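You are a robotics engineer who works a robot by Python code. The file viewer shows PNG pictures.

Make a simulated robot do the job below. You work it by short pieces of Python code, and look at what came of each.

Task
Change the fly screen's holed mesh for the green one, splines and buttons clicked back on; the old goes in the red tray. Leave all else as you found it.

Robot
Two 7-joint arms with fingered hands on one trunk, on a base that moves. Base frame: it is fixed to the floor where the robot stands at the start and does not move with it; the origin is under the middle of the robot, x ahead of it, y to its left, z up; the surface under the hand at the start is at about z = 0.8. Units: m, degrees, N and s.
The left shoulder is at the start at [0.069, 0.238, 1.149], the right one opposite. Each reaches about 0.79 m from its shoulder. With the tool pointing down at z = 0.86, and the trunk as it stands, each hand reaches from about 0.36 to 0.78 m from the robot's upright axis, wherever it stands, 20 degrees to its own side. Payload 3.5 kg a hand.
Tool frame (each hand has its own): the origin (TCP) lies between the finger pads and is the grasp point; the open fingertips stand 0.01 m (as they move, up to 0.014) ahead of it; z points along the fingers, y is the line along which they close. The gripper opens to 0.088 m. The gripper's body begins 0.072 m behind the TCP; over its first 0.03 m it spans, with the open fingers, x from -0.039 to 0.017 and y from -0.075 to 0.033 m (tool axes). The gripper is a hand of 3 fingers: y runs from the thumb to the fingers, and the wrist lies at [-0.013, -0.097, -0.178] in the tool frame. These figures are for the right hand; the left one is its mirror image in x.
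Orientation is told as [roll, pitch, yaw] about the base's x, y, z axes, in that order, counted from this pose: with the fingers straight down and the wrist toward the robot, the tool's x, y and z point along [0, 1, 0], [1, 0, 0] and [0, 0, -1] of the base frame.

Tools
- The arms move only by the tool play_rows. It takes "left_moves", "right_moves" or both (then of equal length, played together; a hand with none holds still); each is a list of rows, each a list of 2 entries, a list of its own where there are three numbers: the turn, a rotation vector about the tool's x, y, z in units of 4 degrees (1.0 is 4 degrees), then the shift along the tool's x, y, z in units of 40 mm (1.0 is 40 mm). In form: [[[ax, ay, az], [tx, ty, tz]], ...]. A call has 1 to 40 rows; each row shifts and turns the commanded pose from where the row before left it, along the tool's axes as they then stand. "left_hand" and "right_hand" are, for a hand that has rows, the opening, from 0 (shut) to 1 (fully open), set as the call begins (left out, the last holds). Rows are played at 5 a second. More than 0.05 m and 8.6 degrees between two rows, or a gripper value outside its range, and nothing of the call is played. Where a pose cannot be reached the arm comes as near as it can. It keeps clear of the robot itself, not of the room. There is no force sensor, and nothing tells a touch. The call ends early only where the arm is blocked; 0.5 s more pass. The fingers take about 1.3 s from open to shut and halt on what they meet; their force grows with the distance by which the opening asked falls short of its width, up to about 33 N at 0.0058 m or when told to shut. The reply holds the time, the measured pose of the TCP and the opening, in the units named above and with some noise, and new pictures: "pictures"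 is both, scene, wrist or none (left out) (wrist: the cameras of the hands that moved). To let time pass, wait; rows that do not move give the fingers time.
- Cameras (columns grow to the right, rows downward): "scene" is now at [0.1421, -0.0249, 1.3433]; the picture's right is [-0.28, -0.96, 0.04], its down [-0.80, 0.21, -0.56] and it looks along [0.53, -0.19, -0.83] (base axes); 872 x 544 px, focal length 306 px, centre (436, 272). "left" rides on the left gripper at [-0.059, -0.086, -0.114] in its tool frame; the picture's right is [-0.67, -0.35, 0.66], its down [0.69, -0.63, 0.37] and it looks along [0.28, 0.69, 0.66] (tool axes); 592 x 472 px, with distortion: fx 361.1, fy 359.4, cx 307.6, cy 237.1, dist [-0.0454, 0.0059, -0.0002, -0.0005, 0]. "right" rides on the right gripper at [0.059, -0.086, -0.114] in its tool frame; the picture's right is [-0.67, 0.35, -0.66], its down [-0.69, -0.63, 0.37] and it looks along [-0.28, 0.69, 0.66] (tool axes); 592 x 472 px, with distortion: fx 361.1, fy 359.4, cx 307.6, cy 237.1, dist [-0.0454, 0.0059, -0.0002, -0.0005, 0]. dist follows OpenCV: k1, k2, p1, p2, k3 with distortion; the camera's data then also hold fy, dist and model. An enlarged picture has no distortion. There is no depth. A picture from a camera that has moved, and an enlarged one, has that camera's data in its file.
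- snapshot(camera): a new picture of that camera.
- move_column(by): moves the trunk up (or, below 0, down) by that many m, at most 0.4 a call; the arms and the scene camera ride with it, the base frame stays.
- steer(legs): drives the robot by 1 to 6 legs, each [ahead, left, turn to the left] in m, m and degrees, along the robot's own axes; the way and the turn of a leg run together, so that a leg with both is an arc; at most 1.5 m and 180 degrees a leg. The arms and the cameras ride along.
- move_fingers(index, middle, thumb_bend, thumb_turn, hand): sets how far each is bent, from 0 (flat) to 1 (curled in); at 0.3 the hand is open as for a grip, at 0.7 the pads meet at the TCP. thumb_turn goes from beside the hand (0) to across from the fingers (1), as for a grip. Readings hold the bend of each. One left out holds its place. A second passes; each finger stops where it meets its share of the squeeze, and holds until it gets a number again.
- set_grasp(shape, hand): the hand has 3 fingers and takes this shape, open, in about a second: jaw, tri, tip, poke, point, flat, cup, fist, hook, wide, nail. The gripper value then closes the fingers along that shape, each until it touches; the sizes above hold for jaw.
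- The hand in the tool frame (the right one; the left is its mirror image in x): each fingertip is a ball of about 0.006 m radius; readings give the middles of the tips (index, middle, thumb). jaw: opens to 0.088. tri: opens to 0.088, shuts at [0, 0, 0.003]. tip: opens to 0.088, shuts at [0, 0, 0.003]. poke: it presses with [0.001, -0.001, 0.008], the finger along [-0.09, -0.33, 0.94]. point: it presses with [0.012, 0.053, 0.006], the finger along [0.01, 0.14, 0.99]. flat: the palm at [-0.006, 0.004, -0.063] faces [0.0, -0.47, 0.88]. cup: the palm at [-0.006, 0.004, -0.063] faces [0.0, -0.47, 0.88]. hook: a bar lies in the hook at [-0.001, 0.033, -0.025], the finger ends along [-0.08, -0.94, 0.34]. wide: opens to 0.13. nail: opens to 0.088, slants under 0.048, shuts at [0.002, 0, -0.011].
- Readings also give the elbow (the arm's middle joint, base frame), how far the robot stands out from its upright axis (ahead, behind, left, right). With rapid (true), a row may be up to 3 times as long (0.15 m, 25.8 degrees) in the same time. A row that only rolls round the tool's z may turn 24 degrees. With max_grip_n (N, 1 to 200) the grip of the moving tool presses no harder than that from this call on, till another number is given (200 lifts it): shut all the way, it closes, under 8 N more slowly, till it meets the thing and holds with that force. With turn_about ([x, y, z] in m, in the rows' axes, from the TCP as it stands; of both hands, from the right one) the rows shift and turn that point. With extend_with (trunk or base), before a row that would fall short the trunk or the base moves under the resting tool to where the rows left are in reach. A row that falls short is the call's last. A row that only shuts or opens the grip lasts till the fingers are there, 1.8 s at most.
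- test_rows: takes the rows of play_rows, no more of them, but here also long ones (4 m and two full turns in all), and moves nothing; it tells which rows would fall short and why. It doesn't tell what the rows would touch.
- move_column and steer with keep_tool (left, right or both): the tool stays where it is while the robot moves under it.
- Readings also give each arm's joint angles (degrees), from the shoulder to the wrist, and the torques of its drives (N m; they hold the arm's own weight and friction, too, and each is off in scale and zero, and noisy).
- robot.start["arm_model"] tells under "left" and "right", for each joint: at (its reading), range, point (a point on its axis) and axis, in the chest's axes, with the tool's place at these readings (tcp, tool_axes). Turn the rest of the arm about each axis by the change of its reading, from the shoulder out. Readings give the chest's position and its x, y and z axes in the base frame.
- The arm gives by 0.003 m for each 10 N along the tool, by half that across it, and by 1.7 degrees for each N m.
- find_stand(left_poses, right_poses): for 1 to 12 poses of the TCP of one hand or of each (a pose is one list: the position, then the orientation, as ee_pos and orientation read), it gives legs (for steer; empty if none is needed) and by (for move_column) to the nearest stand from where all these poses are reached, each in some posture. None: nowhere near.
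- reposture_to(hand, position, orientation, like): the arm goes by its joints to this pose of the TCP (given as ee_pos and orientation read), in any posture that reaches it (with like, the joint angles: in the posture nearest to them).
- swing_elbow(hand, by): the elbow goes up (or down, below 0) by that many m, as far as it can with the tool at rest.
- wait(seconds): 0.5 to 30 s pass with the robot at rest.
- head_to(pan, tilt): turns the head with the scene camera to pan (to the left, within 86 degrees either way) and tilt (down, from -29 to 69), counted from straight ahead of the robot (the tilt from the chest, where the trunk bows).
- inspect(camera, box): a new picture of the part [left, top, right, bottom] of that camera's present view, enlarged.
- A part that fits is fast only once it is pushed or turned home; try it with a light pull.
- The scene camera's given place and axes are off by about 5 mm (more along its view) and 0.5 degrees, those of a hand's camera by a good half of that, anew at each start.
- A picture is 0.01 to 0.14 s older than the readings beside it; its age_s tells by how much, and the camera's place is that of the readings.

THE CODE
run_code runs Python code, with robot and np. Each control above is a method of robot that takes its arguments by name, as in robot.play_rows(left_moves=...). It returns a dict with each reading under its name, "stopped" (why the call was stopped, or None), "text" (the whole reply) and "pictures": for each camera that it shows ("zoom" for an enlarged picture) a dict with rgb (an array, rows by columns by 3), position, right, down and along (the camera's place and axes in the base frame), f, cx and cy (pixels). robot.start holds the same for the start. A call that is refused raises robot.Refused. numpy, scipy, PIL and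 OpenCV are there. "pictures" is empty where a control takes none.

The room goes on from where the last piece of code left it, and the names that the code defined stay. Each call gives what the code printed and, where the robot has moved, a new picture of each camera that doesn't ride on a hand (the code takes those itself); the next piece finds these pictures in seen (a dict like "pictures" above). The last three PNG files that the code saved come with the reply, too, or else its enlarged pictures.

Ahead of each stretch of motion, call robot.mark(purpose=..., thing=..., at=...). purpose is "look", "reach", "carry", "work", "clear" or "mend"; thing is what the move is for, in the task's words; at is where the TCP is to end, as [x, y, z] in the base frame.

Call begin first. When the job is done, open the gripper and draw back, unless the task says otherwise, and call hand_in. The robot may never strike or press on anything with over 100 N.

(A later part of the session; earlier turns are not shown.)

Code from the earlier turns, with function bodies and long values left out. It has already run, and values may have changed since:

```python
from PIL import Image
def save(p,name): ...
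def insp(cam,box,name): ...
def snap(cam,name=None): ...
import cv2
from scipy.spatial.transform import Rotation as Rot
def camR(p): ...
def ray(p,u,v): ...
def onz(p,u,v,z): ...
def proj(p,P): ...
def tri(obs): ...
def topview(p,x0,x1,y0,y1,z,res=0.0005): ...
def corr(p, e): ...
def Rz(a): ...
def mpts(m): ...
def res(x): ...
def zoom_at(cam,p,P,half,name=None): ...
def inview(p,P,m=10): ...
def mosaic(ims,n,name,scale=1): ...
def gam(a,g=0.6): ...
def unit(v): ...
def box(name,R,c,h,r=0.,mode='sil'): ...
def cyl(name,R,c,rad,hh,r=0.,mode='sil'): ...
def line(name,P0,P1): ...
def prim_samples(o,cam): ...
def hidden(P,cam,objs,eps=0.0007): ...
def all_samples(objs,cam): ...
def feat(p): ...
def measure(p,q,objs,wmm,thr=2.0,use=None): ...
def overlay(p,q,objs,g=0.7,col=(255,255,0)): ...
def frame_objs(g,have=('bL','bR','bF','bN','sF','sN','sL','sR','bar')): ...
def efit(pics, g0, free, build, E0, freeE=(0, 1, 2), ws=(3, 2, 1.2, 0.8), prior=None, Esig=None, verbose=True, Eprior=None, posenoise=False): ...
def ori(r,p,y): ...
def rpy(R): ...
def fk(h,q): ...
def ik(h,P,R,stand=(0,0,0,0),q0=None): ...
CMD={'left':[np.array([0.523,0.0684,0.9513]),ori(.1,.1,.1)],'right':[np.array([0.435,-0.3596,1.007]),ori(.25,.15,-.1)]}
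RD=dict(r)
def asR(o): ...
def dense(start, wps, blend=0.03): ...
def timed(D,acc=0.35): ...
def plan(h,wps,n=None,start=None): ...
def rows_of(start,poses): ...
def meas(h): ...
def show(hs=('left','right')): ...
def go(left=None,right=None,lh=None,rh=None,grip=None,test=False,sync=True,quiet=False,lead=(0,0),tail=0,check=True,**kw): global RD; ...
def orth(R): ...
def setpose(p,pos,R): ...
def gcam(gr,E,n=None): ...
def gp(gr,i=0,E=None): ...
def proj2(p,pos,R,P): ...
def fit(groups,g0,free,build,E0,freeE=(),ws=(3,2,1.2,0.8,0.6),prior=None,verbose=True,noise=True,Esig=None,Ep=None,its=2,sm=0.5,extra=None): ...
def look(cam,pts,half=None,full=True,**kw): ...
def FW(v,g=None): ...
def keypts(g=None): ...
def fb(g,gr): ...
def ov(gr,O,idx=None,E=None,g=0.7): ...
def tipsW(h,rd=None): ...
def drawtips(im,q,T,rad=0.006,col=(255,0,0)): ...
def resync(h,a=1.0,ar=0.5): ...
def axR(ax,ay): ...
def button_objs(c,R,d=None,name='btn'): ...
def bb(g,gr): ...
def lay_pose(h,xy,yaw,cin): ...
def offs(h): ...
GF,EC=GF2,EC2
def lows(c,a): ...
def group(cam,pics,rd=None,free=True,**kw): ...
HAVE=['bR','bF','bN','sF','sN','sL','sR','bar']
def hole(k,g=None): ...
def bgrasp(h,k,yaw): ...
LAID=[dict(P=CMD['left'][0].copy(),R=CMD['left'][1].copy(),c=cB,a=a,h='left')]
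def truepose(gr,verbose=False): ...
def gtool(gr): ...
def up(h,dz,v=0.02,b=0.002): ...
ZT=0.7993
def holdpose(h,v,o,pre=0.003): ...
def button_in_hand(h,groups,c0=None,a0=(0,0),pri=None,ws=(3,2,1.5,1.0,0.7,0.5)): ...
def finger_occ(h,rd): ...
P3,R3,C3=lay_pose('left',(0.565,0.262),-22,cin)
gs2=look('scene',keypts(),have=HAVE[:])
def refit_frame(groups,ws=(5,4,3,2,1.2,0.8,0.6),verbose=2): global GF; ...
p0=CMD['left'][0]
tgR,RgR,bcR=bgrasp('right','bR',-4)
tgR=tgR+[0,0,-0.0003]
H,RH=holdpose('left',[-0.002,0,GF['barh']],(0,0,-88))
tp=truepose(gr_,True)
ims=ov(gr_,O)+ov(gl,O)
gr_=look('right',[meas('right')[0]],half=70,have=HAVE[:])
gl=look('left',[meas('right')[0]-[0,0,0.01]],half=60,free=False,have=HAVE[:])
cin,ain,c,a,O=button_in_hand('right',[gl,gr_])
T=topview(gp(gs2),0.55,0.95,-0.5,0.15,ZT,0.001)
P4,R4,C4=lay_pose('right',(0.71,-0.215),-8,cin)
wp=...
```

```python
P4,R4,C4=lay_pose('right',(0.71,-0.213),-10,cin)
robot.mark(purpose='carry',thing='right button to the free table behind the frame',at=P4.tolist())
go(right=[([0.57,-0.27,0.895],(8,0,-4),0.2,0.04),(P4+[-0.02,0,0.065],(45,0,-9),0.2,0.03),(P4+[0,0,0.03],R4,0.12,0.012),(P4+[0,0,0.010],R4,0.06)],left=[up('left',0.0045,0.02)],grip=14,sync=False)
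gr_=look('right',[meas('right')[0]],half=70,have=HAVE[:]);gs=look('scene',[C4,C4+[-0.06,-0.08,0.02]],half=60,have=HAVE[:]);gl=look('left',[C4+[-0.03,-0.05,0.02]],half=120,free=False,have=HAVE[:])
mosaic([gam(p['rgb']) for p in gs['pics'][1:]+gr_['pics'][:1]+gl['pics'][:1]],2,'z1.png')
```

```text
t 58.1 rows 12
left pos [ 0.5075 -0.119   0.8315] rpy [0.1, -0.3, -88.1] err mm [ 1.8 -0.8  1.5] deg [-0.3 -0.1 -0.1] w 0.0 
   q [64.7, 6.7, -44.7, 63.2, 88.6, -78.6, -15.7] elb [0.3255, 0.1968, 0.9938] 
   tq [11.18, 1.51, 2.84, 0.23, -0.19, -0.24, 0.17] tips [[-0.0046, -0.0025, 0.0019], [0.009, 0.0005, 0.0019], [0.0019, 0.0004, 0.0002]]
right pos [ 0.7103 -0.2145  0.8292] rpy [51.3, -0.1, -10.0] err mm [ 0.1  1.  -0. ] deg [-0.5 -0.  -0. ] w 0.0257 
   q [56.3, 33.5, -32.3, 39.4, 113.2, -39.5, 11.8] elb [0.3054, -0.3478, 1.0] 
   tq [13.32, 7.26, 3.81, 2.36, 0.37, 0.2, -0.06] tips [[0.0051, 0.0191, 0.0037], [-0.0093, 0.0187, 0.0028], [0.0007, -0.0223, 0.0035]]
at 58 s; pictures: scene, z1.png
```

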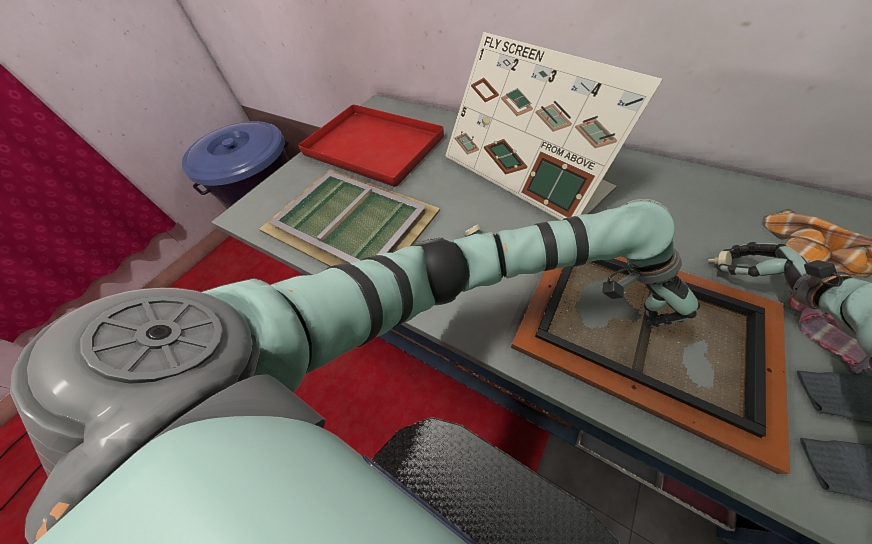

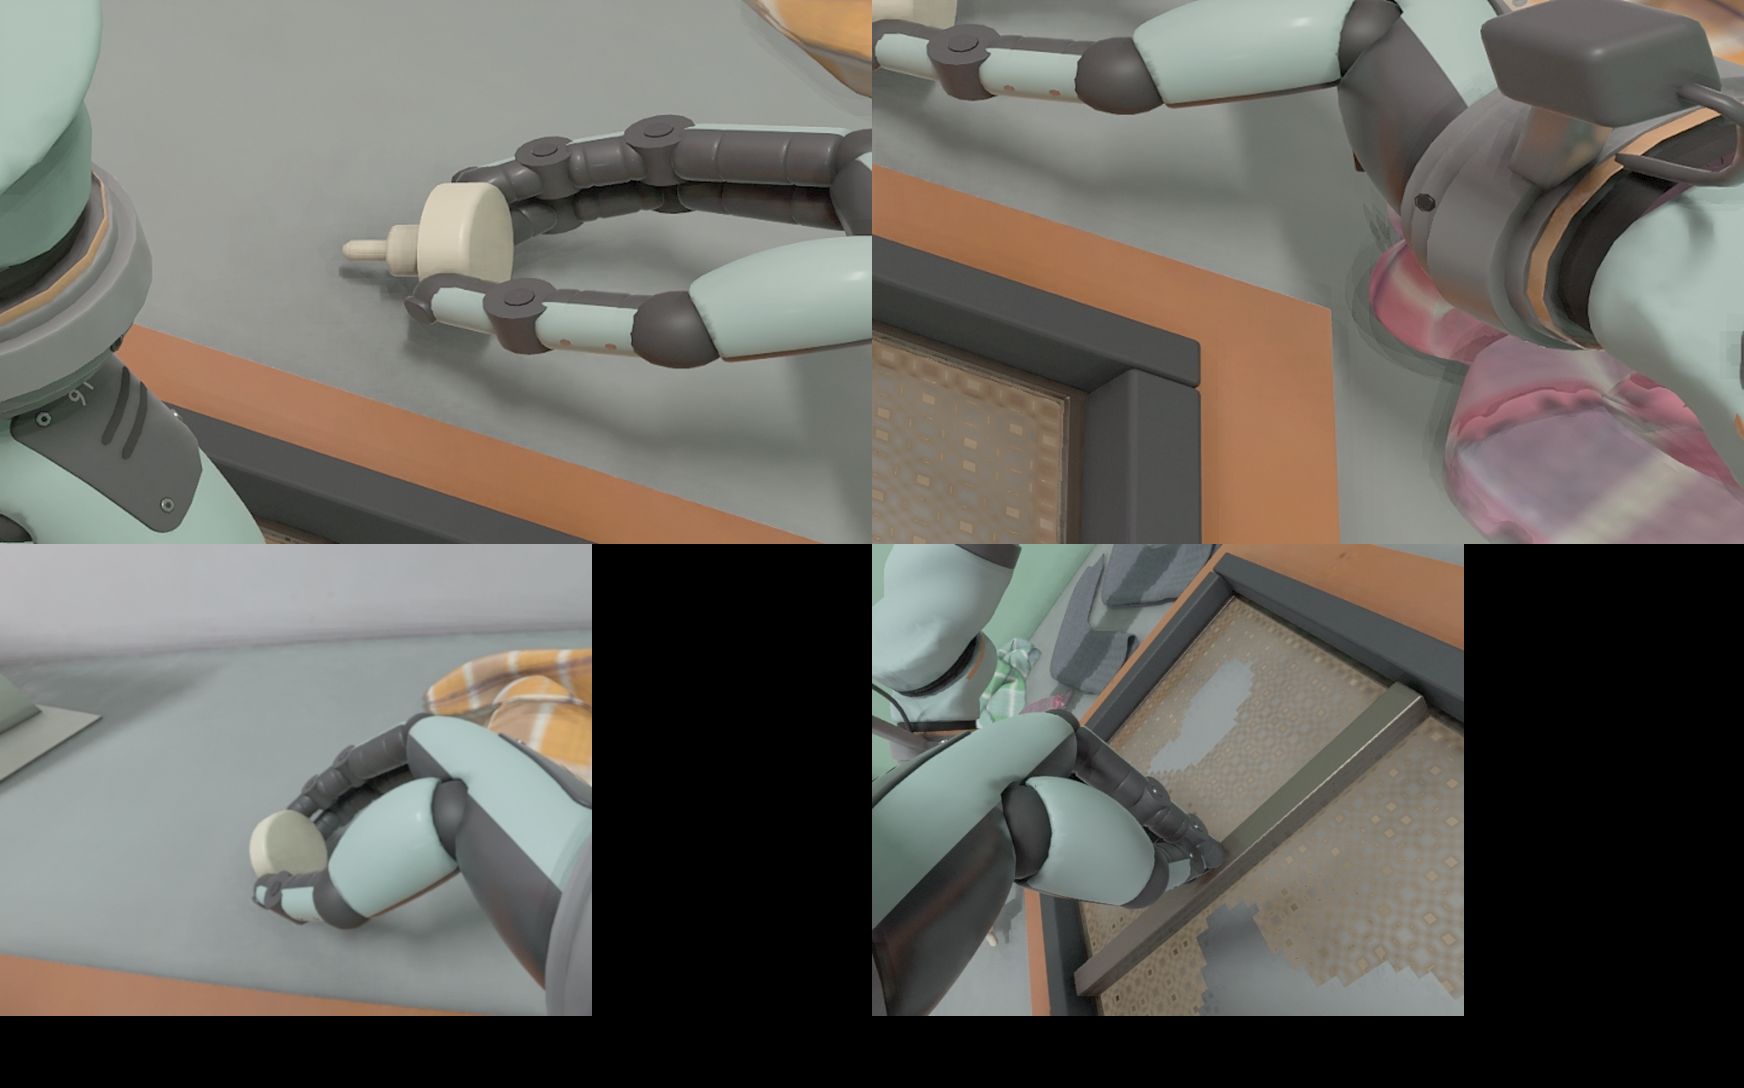

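```python
print(RD['chest position'],RD['chest axes'],RD['robot x, y, heading'])
gs['pics']+=[zoom_at('scene',gp(gs),P,75) for P in keypts()[1:4]]
for p in gs['pics']: feat(p)
refit_frame([gs,gl],ws=(4,3,2,1.2,0.8,0.6))
gr_['use']=lambda n:n.startswith('btn')
cin,ain,c,a,O=button_in_hand('right',[gr_,gs],cin);print(lows(c,a))
mosaic(ov(gs,O,[1])+ov(gr_,O,[1]),2,'z1.png')
```

```text
[0.0161, -0.0008, 1.1538] [[0.9899, 0.0001, -0.1415], [0.0001, 1.0, 0.0013], [0.1415, -0.0013, 0.9899]] [0.0019, -0.0005, -0.3]
n [943, 327] med|e| [0.23, 0.17]
cx=0.5079(0.0005) cy=-0.1178(0.0006) yaw=0.0352(0.0013)
scene [ 0.05  0.1  -0.11] [0.03 0.03 0.04]
left [-0.09 -0.2  -0.09] [-0.03 -0.   -0.  ]
frame moved mm [0.2 0.3] deg 0.01
n [77, 1189] med|e| [0.07, 0.24]
x=-0.0005(0.0004) y=-0.0009(0.0005) z=0.0045(0.0002) ax=0.0010(0.0094) ay=-0.0138(0.0088)
in tool [-0.0005 -0.0009  0.0045] [ 0.0138  0.001  -0.9999] true-cmd [0.6 0.  0.6]
(np.float64(0.8101026077792216), np.float64(0.8095283498860957))
at 58 s; pictures: z1.png
```

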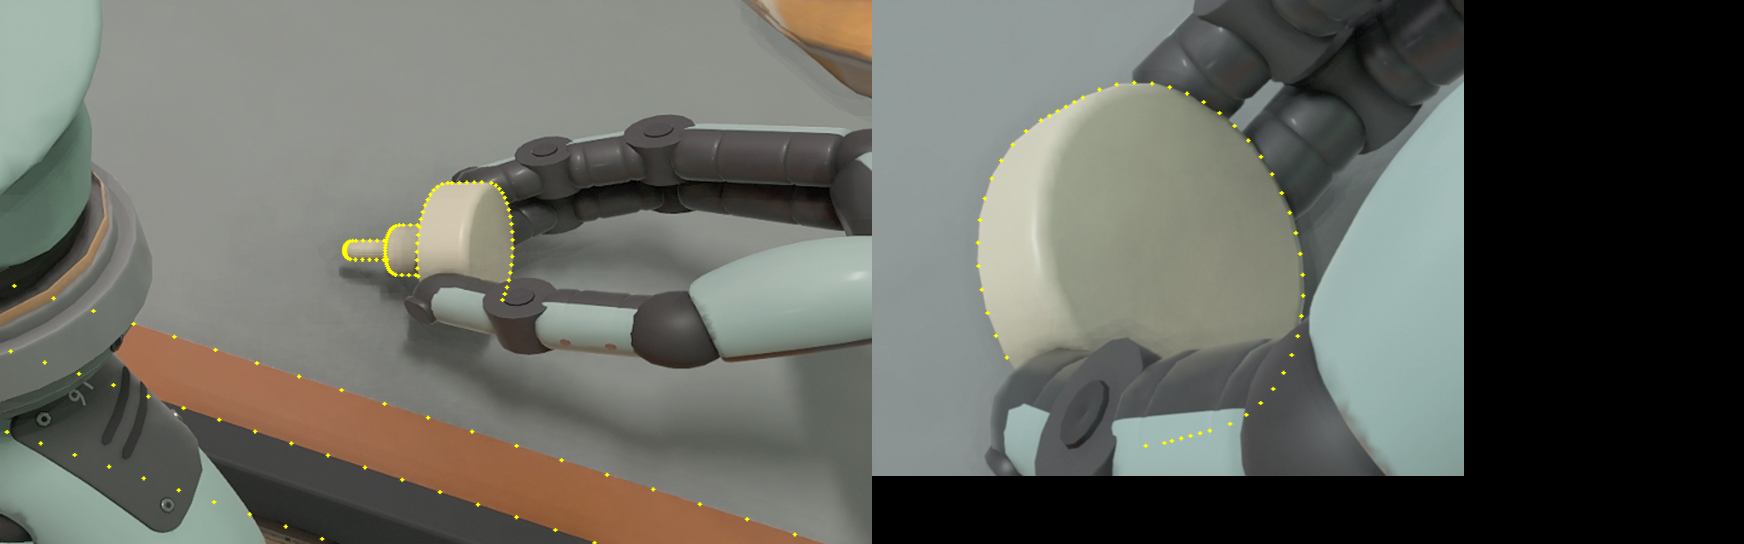

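```python
go(right=[up('right',-0.0108,0.025)],quiet=True);show(['right'])
LAID.append(dict(P=CMD['right'][0].copy(),R=CMD['right'][1].copy(),c=c-[0,0,0.0105],a=a,h='right'))
p0=CMD['right'][0]
robot.mark(purpose='clear',thing='right button, laid on the table',at=[0.69,-0.235,0.875])
go(right=[(p0-0.015*R4[:,2]+[0,0,0.012],R4,0.1,0.008),([0.695,-0.232,0.872],(45,0,-4),0.15)],rh=0.6,lead=(0,4),quiet=True)
def spline_c(k,g=None):
    g=g or GF;v={'sL':[0,g['b']-0.007],'sR':[0,-g['b']+0.007],'sF':[g['a']-0.007,0],'sN':[-g['a']+0.007,0]}[k];return FW([v[0],v[1],g['hs']-g['sh']/2],g)
yw=np.degrees(GF['yaw']);RS=ori(0,0,90+yw);sc=spline_c('sR');tg=sc+RS@[0.001,0,0];tg[2]=FW([0,0,0.0100])[2]
robot.mark(purpose='reach',thing='right short spline',at=tg.tolist())
go(right=[([0.60,-0.27,0.90],(15,0,45),0.2,0.04),(tg+[0.005,0,0.045],RS,0.2,0.025),(tg+[0,0,0.004],RS,0.06)],rh=0.36)
gr_=look('right',[tg,keypts()[3]],half=80,have=HAVE[:]);gl=look('left',[tg],half=50,free=False,have=HAVE[:]);gs=look('scene',[LAID[3]['c']],half=50)
tp=truepose(gr_,True);truepose(gl);print('true-cmd',np.round((tp[0]-CMD['right'][0])*1000,1),'spline in tool',tp[1].T@(sc-tp[0]),'height over frame',tp[0][2]-FW([0,0,0])[2])
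O=frame_objs(GF,HAVE)+button_objs(LAID[3]['c'],Rot.align_vectors([LAID[3]['a']],[[0,0,1]])[0].as_matrix())
ims=ov(gr_,O,[0,1])+ov(gl,O,[1])+ov(gs,O,[1]);drawtips(ims[1],gp(gr_,1),tipsW('right'));drawtips(ims[2],gp(gl,1),tipsW('right'))
mosaic(ims,2,'z1.png')
```

```text
right pos [ 0.7094 -0.2147  0.8195] rpy [51.4, -0.1, -9.9] err mm [-0.8  0.8  1.1] deg [-0.4 -0.   0.1] w 0.0257 
   q [56.5, 31.6, -30.4, 35.8, 114.6, -40.2, 7.7] elb [0.3106, -0.3379, 0.997] 
   tq [12.77, 6.07, 2.97, 2.04, 0.12, -0.18, -0.15] tips [[0.0051, 0.0191, 0.0037], [-0.0093, 0.0187, 0.0028], [0.0007, -0.0223, 0.0035]]
t 66.5 rows 19
right pos [ 0.5119 -0.274   0.8335] rpy [0.0, 0.0, 92.1] err mm [-0.5  0.6  0.9] deg [0.  0.  0.1] w 0.0309 
   q [45.7, 53.6, -32.4, 77.2, 127.3, -95.8, -45.6] elb [0.2507, -0.4447, 1.018] 
   tq [10.44, 8.98, 6.49, 1.59, 0.4, 0.14, -0.05] tips [[0.0052, 0.0214, 0.0031], [-0.0089, 0.0206, 0.0037], [-0.0003, -0.0217, 0.002]]
n [454] med|e| [0.22]

true-cmd [-0.3 -0.6  0.7] spline in tool [-0.0013  0.0005  0.0132] height over frame 0.01473394076711887
at 67 s; pictures: scene, z1.png
```

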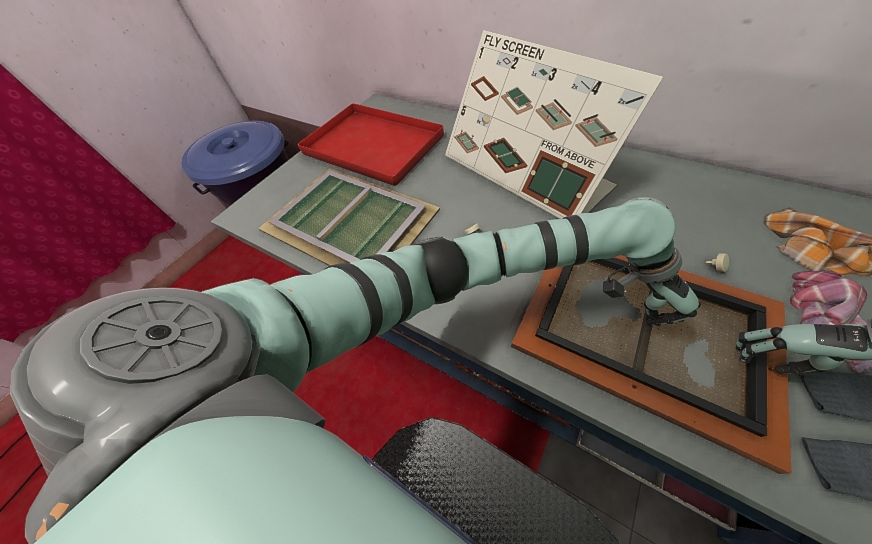

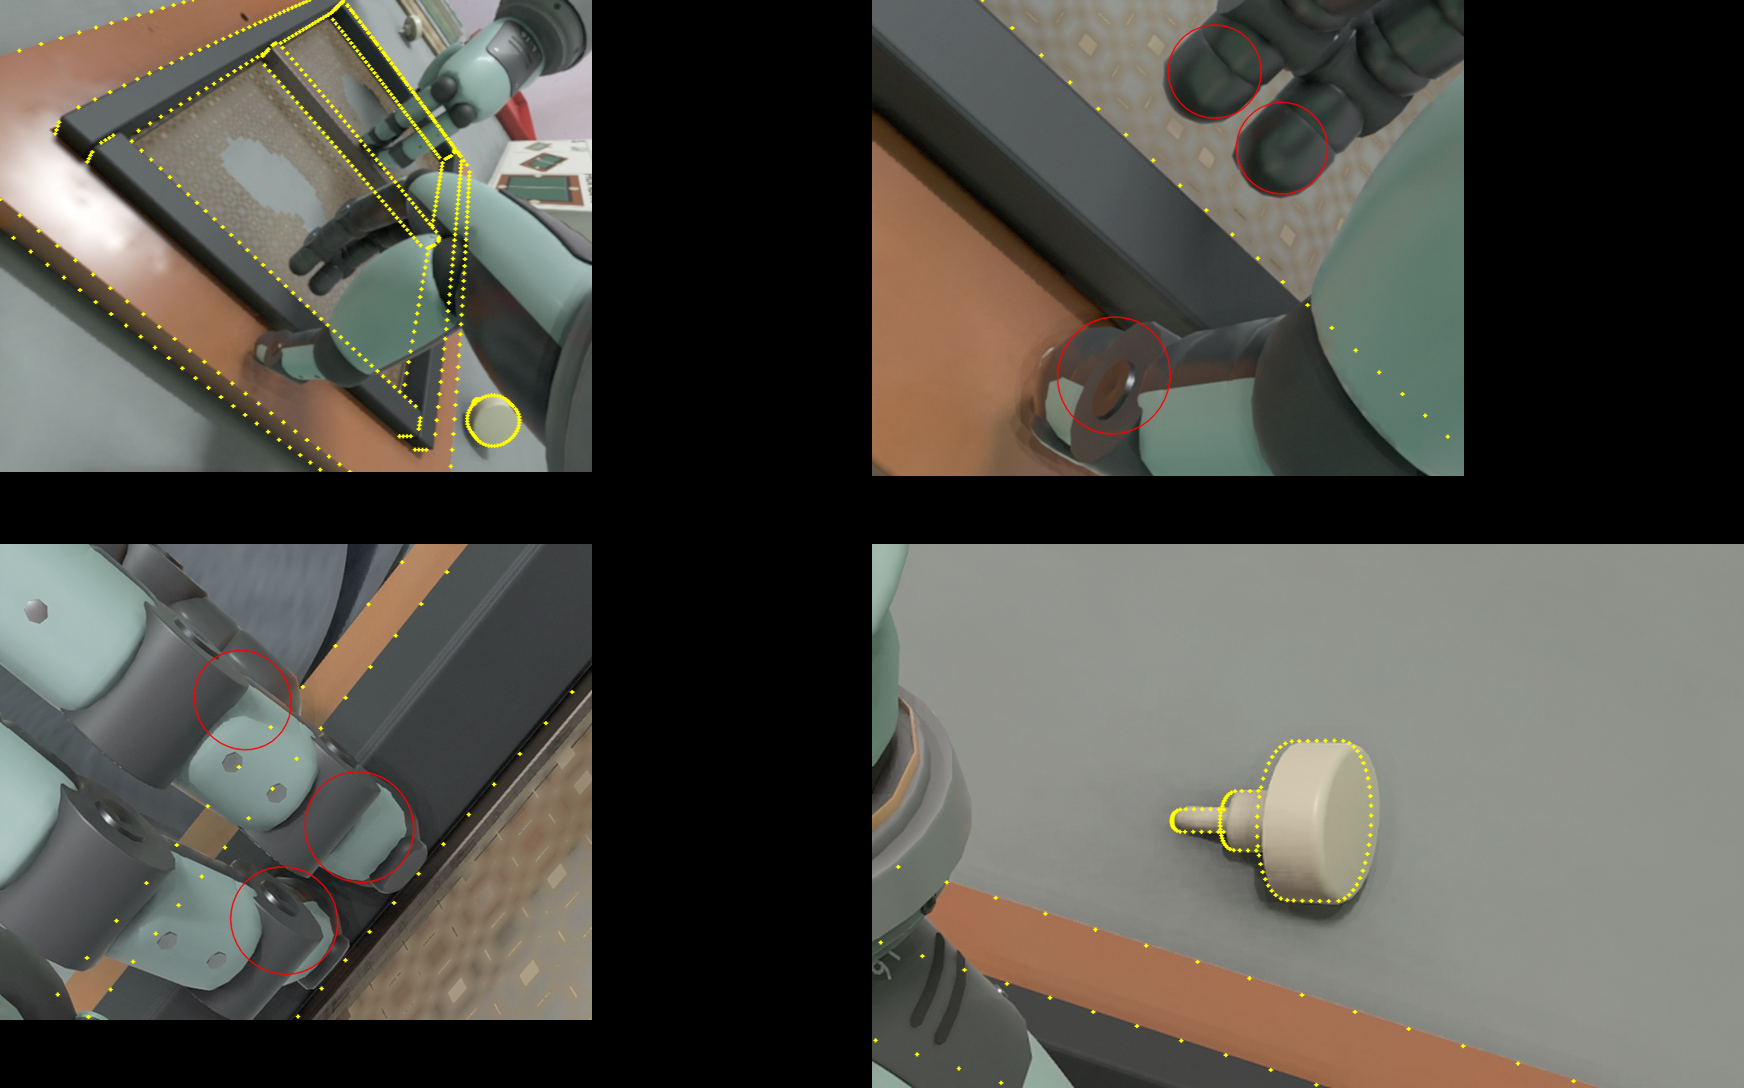

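```python
robot.mark(purpose='work',thing='right short spline: grip and pull out',at=(tg+[0,0,0.035]).tolist())
go(right=[(CMD['right'][0]+[0,0.0005,-0.0047],RS,0.02)],left=[up('left',-0.002,0.02)],quiet=True)
go(right=[],rh=0.0,grip=33,quiet=True);show(['right'])
g_before=look('right',[tg],half=80,have=HAVE[:]);tpS=truepose(g_before);print('spline in tool',tpS[1].T@(sc-tpS[0]),'height',tpS[0][2]-FW([0,0,0])[2])
go(right=[up('right',0.008,0.012)],left=[up('left',-0.003,0.02)],lead=(0,1))
gr_=look('right',[tg],half=80,have=HAVE[:]);gl=look('left',[tg],half=120,free=False,have=HAVE[:])
O=frame_objs(GF,HAVE)
ims=ov(g_before,O,[1])+ov(gr_,O,[0,1])+ov(gl,O,[1])
mosaic(ims,2,'z1.png')
```

```text
right pos [ 0.5117 -0.2731  0.8298] rpy [0.0, 0.0, 92.0] err mm [-0.7  1.   1.9] deg [ 0.  0. -0.] w 0.0061 
   q [45.5, 53.2, -32.4, 76.7, 126.8, -95.5, -46.0] elb [0.2485, -0.4431, 1.014] 
   tq [9.14, 8.39, 4.79, 1.38, 0.29, -0.32, -0.03] tips [[0.005, 0.0094, 0.0042], [-0.0062, 0.01, 0.0035], [-0.0005, -0.0102, 0.0025]]
spline in tool [-0.001   0.0004  0.0093] height 0.0108408933823122
t 70.4 rows 5
left pos [ 0.506  -0.1186  0.8317] rpy [0.2, -0.4, -88.0] err mm [ 0.3 -0.4  6.7] deg [-0.4 -0.2  0. ] w 0.0 
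   q [64.7, 7.0, -44.7, 63.7, 88.6, -78.7, -15.4] elb [0.3266, 0.1982, 0.9902] 
   tq [6.52, 0.91, -0.21, -1.13, -0.08, -1.11, 0.14] tips [[-0.0038, -0.003, 0.0009], [0.009, 0.0005, 0.0019], [0.0027, 0.0006, 0.0003]]
right pos [ 0.5121 -0.2734  0.8357] rpy [0.0, 0.1, 92.0] err mm [-0.3  0.7 -0.2] deg [-0.1 -0.  -0. ] w 0.0063 
   q [46.0, 53.7, -32.4, 77.2, 127.4, -96.0, -45.2] elb [0.2486, -0.4458, 1.0189] 
   tq [11.59, 8.71, 6.11, 1.33, 0.52, 0.02, -0.07] tips [[0.005, 0.0094, 0.0042], [-0.0063, 0.0085, 0.0034], [0.0009, -0.0102, 0.0021]]
at 70 s; pictures: scene, z1.png
```

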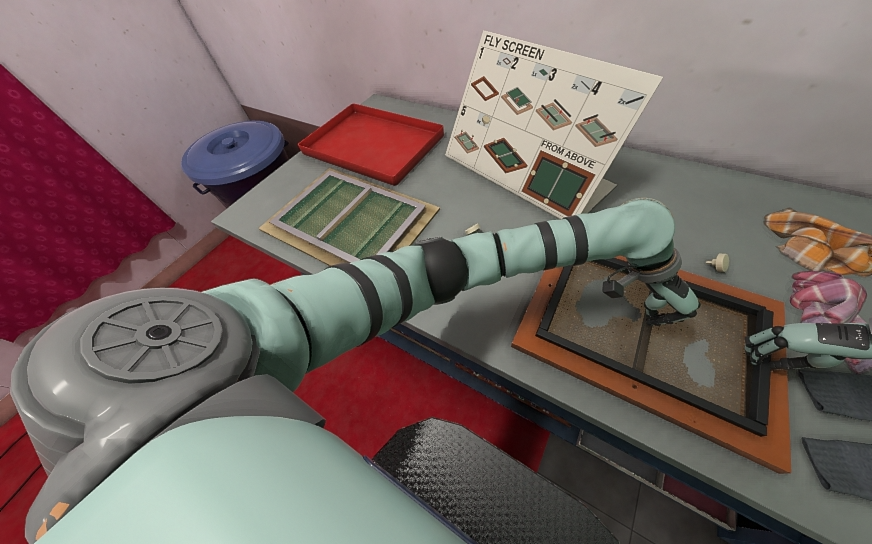

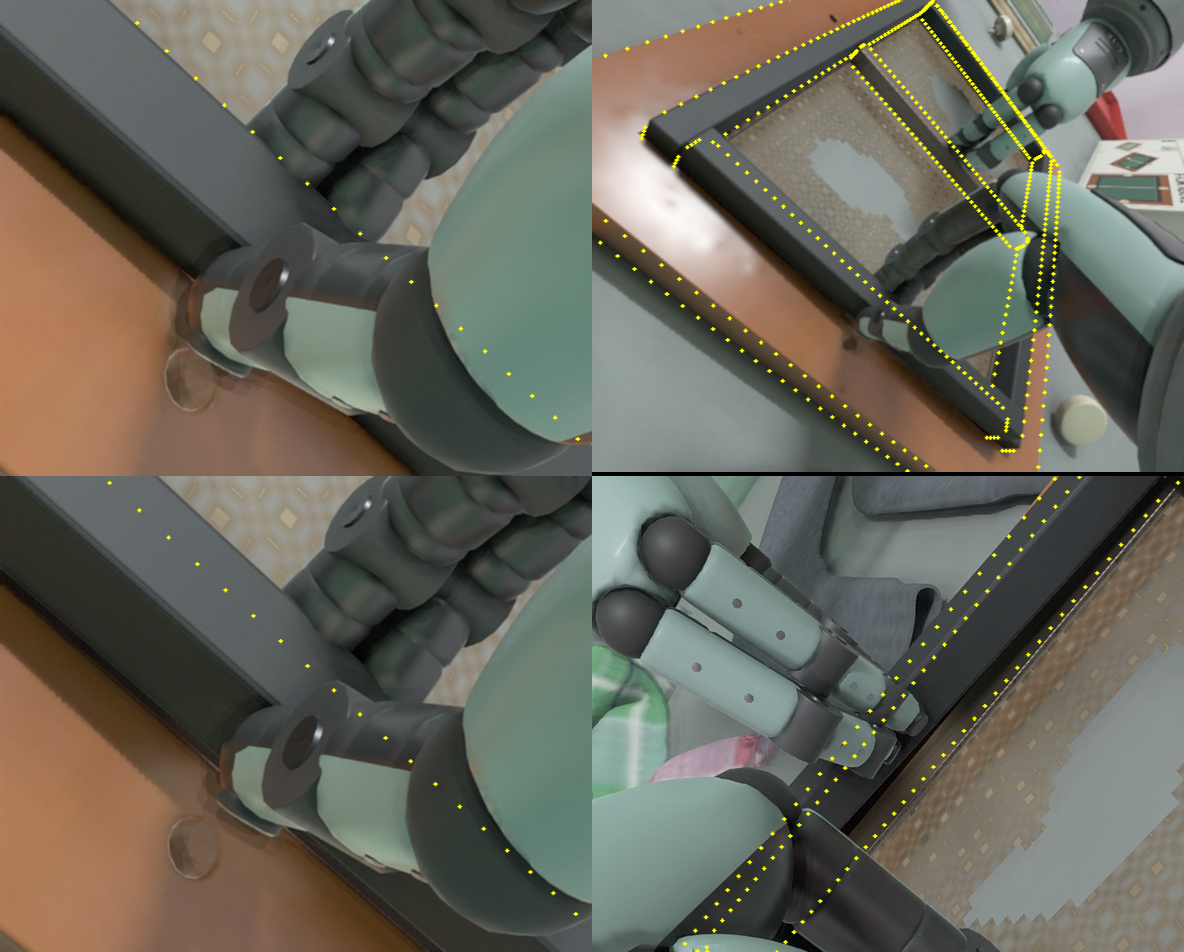

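```python
robot.mark(purpose='carry',thing='right short spline to the free table behind the frame',at=[0.69,-0.07,0.82])
go(right=[up('right',0.008,0.03),up('right',0.035,0.08)],left=[up('left',0.005,0.03)],grip=22)
HAVE.remove('sR')
p,R=meas('right');ends=[p+R@[s*0.099,0,0.01] for s in(1,-1)]
gr_=look('right',ends+[p]+keypts()[1:4:2],half=80,have=HAVE[:]);gl=look('left',ends+[p+[0,0,-0.015],keypts()[3]],half=70,free=False,have=HAVE[:]);gs=look('scene',ends+keypts()[1:4],half=60,have=HAVE[:])
mosaic([gam(p['rgb']) for p in gr_['pics']],3,'z1.png');mosaic([gam(p['rgb']) for p in gl['pics']],3,'z2.png');mosaic([gam(p['rgb']) for p in gs['pics'][1:]],3,'z3.png',0.7)
```

```text
t 72.2 rows 4
left pos [ 0.5064 -0.1184  0.8318] rpy [0.4, -0.2, -88.1] err mm [ 0.7 -0.2  1.8] deg [-0.2 -0.4 -0.1] w 0.0 
   q [64.8, 7.1, -44.7, 63.8, 88.6, -78.9, -15.3] elb [0.3249, 0.1984, 0.9898] 
   tq [10.23, 0.65, 2.51, 0.74, 0.16, -0.27, 0.25] tips [[-0.0049, -0.0028, 0.0009], [0.0074, 0.0006, 0.0024], [0.0009, 0.0021, 0.0004]]
right pos [ 0.5119 -0.2731  0.8718] rpy [0.0, 0.0, 92.0] err mm [-0.5  1.   0.9] deg [ 0.  0. -0.] w 0.0055 
   q [48.3, 56.7, -32.4, 80.3, 130.9, -98.1, -41.0] elb [0.2512, -0.4518, 1.038] 
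   tq [11.3, 8.28, 6.28, 1.22, 0.48, 0.13, -0.03] tips [[0.005, 0.0094, 0.0042], [-0.0108, 0.0087, 0.0026], [0.0009, -0.0102, 0.0021]]
at 72 s; pictures: scene, z1.png, z2.png, z3.png
```

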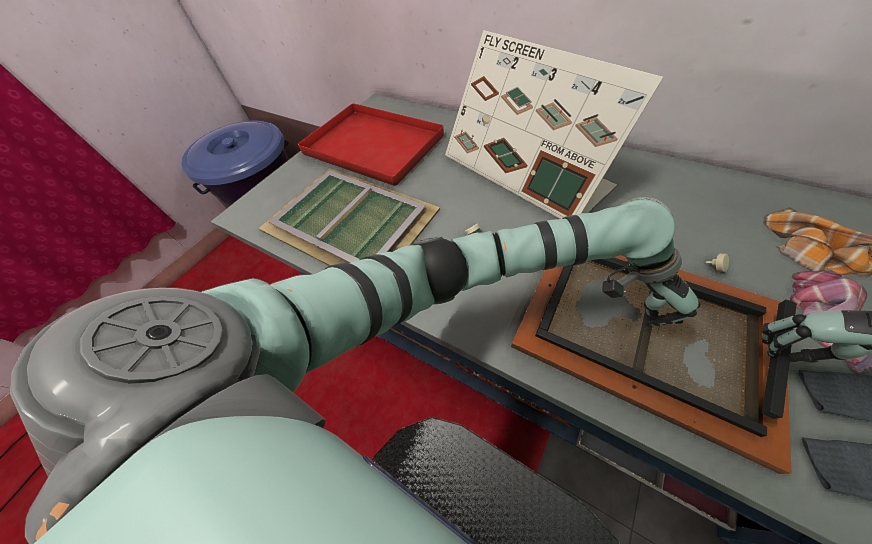

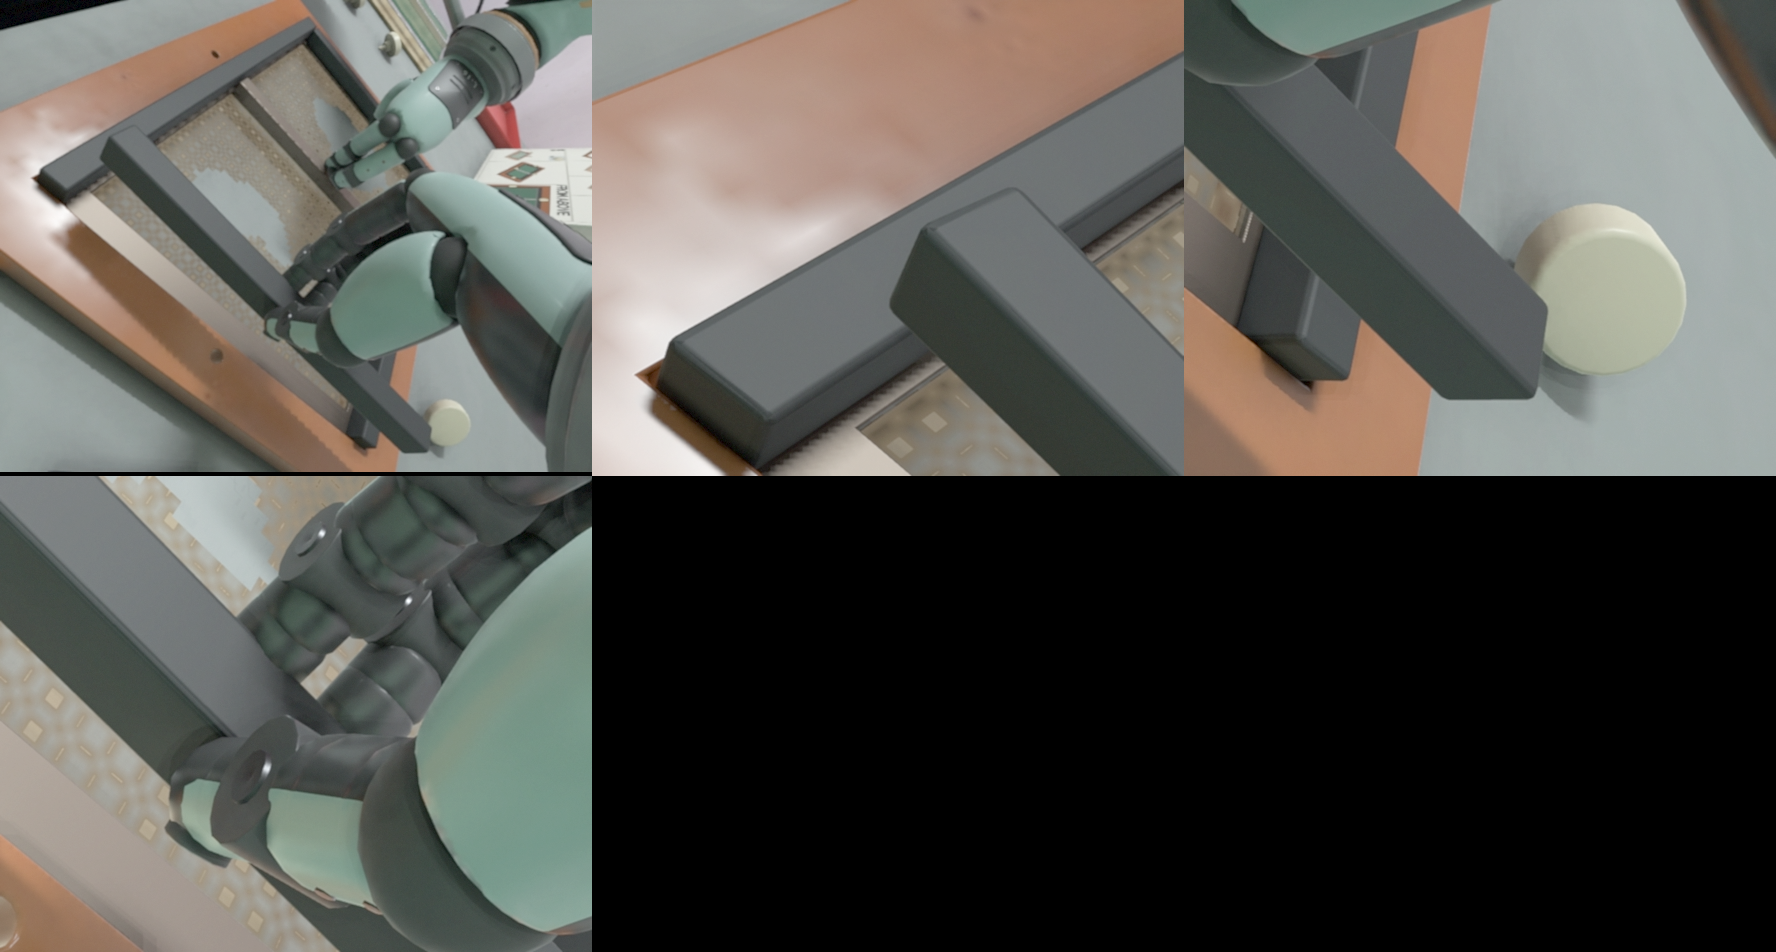

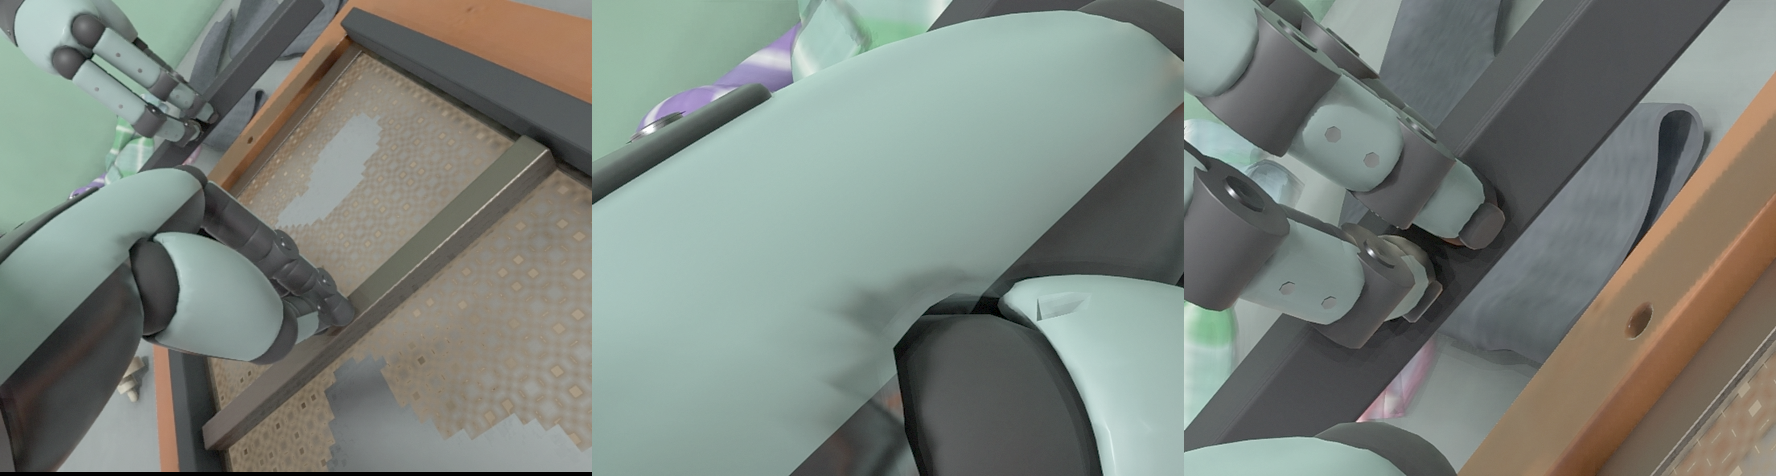

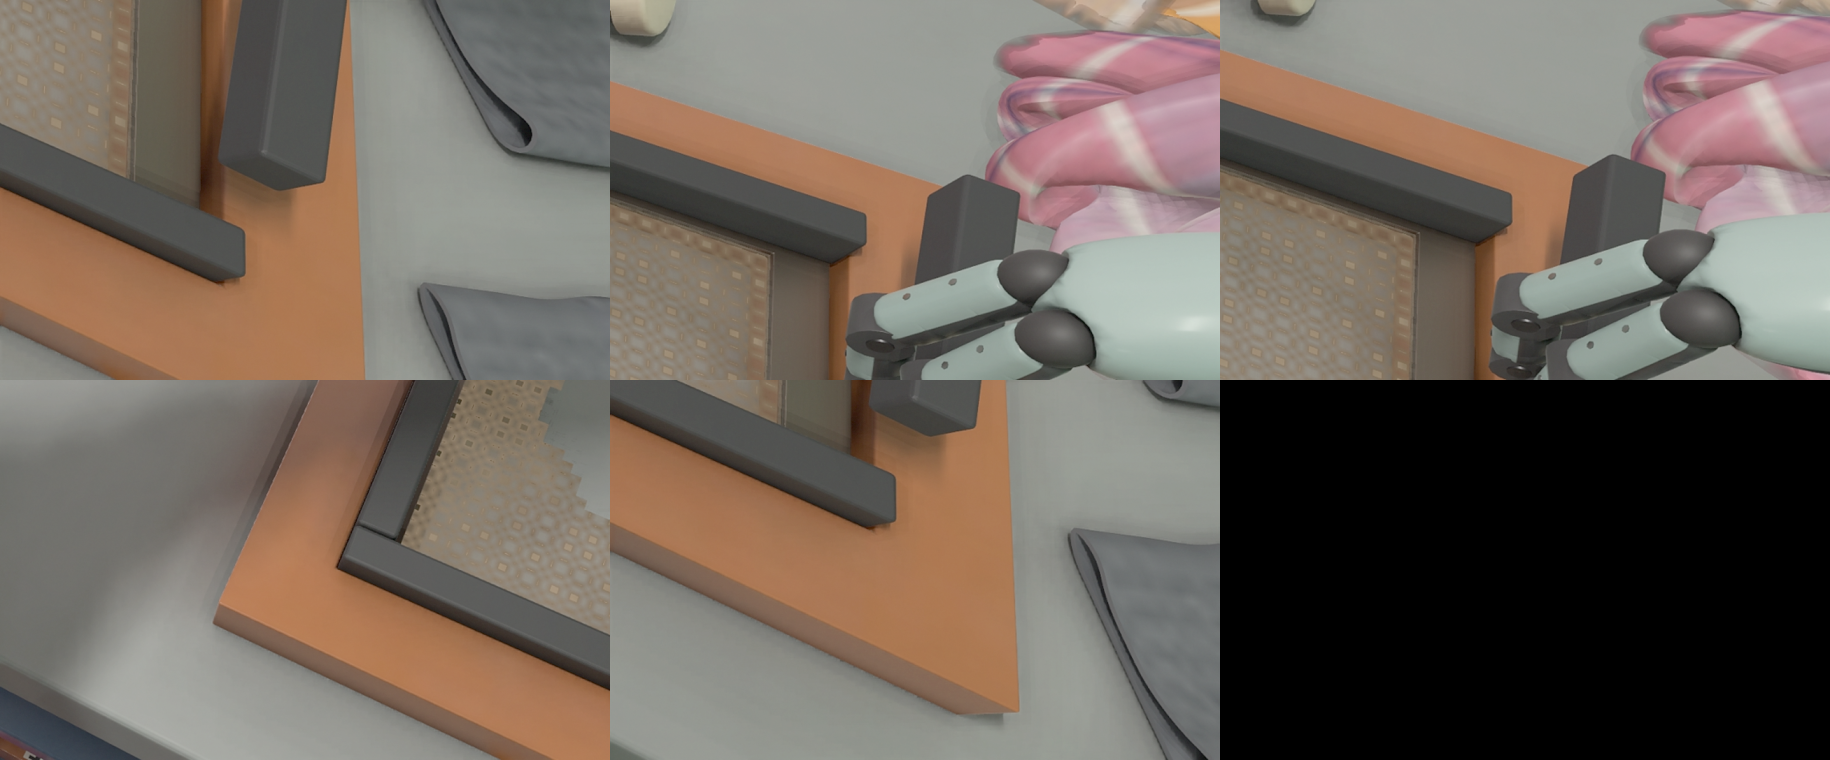

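```python
SD=dict(w=0.014,sh=0.016,Ls=0.198,Ll=0.3276)
def bar_in_hand(h,groups,L,c0,dims=(),rv0=(0,0,0),pri=None,ws=(3,2,1.5,1.0,0.7,0.5),name='held'):
    gr0=[g for g in groups if g['cam']==h][0]
    g0=dict(x=c0[0],y=c0[1],z=c0[2],ax=rv0[0],ay=rv0[1],az=rv0[2],L=L,w=SD['w'],sh=SD['sh'])
    def pose(g): p,R=gtool(gr0);return p+R@[g['x'],g['y'],g['z']],R@Rot.from_rotvec([g['ax'],g['ay'],g['az']]).as_matrix()
    def b2(g,gr):
        c,R=pose(g);return fb(GF,gr)+[box(name,R,c,[g['L']/2,g['w']/2,g['sh']/2],0.0012)]+finger_occ(h,gr['rd'])+hand_occ(gr['rd'])
    pr=dict(x=0.004,y=0.001,z=0.002,ax=0.06,ay=0.06,az=0.06);pr.update(pri or {})
    g,_=fit(groups,g0,['x','y','z','ax','ay','az']+list(dims),b2,EC,ws=ws,prior=pr)
    c,Rb=pose(g);p,R=gtool(gr0)
    print('centre',c,'long axis',Rb[:,0],'up',-Rb[:,2],'true-cmd',np.round((p-CMD[h][0])*1000,1))
    return dict(c=np.array([g['x'],g['y'],g['z']]),R=Rot.from_rotvec([g['ax'],g['ay'],g['az']]).as_matrix(),rv=[g['ax'],g['ay'],g['az']],cw=c,Rw=Rb,g=g,O=b2(g,gr0),tool=(p,R))
def hand_occ(rd):
    O=[]
    for h in('left','right'):
        p,R=np.array(rd[h+'_ee_pos']),ori(*rd[h+'_orientation']);s=1 if h=='right' else -1
        def cap(a,b,r):
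            a=np.array(a)*[s,1,1];b=np.array(b)*[s,1,1];Rr=Rot.align_vectors([unit(b-a)],[[0,0,1]])[0].as_matrix();O.append(cyl('h',R@Rr,p+R@((a+b)/2),r,np.linalg.norm(b-a)/2,0,'none'))
        cap([-0.008,0.02,-0.062],[-0.012,-0.06,-0.125],0.024);cap([-0.012,-0.055,-0.12],[-0.013,-0.11,-0.19],0.04)
        t=rd[h+'_fingertips'][2];cap([0.004,-0.02,-0.075],[0,t[1]*0.5-0.022,-0.03],0.014)
        for i in(0,1): t=rd[h+'_fingertips'][i];cap([t[0]*s*1.6,t[1]*0.6+0.022,-0.022],[t[0]*s*1.8,0.025,-0.07],0.009)
    return O
refit_frame([gr_,gl,gs],ws=(3,2,1.2,0.8,0.6))
B=bar_in_hand('right',[gr_,gl,gs],0.198,[-0.001,0,0.0095],dims=('L','w','sh'))
mosaic(ov(gr_,B['O'],[0,1,2])+ov(gl,B['O'],[0])+ov(gs,B['O'],[1,2]),3,'z1.png',0.8)
```

```text
n [444, 239, 748] med|e| [0.26, 0.16, 0.23]
cx=0.5073(0.0004) cy=-0.1176(0.0004) yaw=0.0341(0.0010)
right [ 0.32 -0.69 -0.23] [0.07 0.02 0.04]
left [ 0.28  0.1  -0.58] [-0.03  0.03 -0.  ]
scene [-0.3   0.3   0.11] [ 0.05  0.03 -0.01]
frame moved mm [-0.6  0.2] deg -0.06
n [419, 229, 691] med|e| [0.14, 0.13, 0.2]
x=-0.0008(0.0005) y=0.0004(0.0001) z=0.0098(0.0001) ax=0.0132(0.0370) ay=0.0390(0.0023) az=0.0195(0.0020) L=0.1990(0.0011) w=0.0125(0.0004) sh=0.0168(0.0005)
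centre [ 0.5132 -0.2742  0.8612] long axis [-0.9991 -0.0154  0.04  ] up [0.0398 0.0134 0.9991] true-cmd [ 0.1 -0.5  0.1]
at 72 s; pictures: none, as the robot has not moved
```

```python
mosaic(ov(gr_,B['O'],[0,1,2])+ov(gl,B['O'],[0])+ov(gs,B['O'],[1,2]),3,'z4.png',0.8)
```

```text
at 72 s; pictures: none, as the robot has not moved
```

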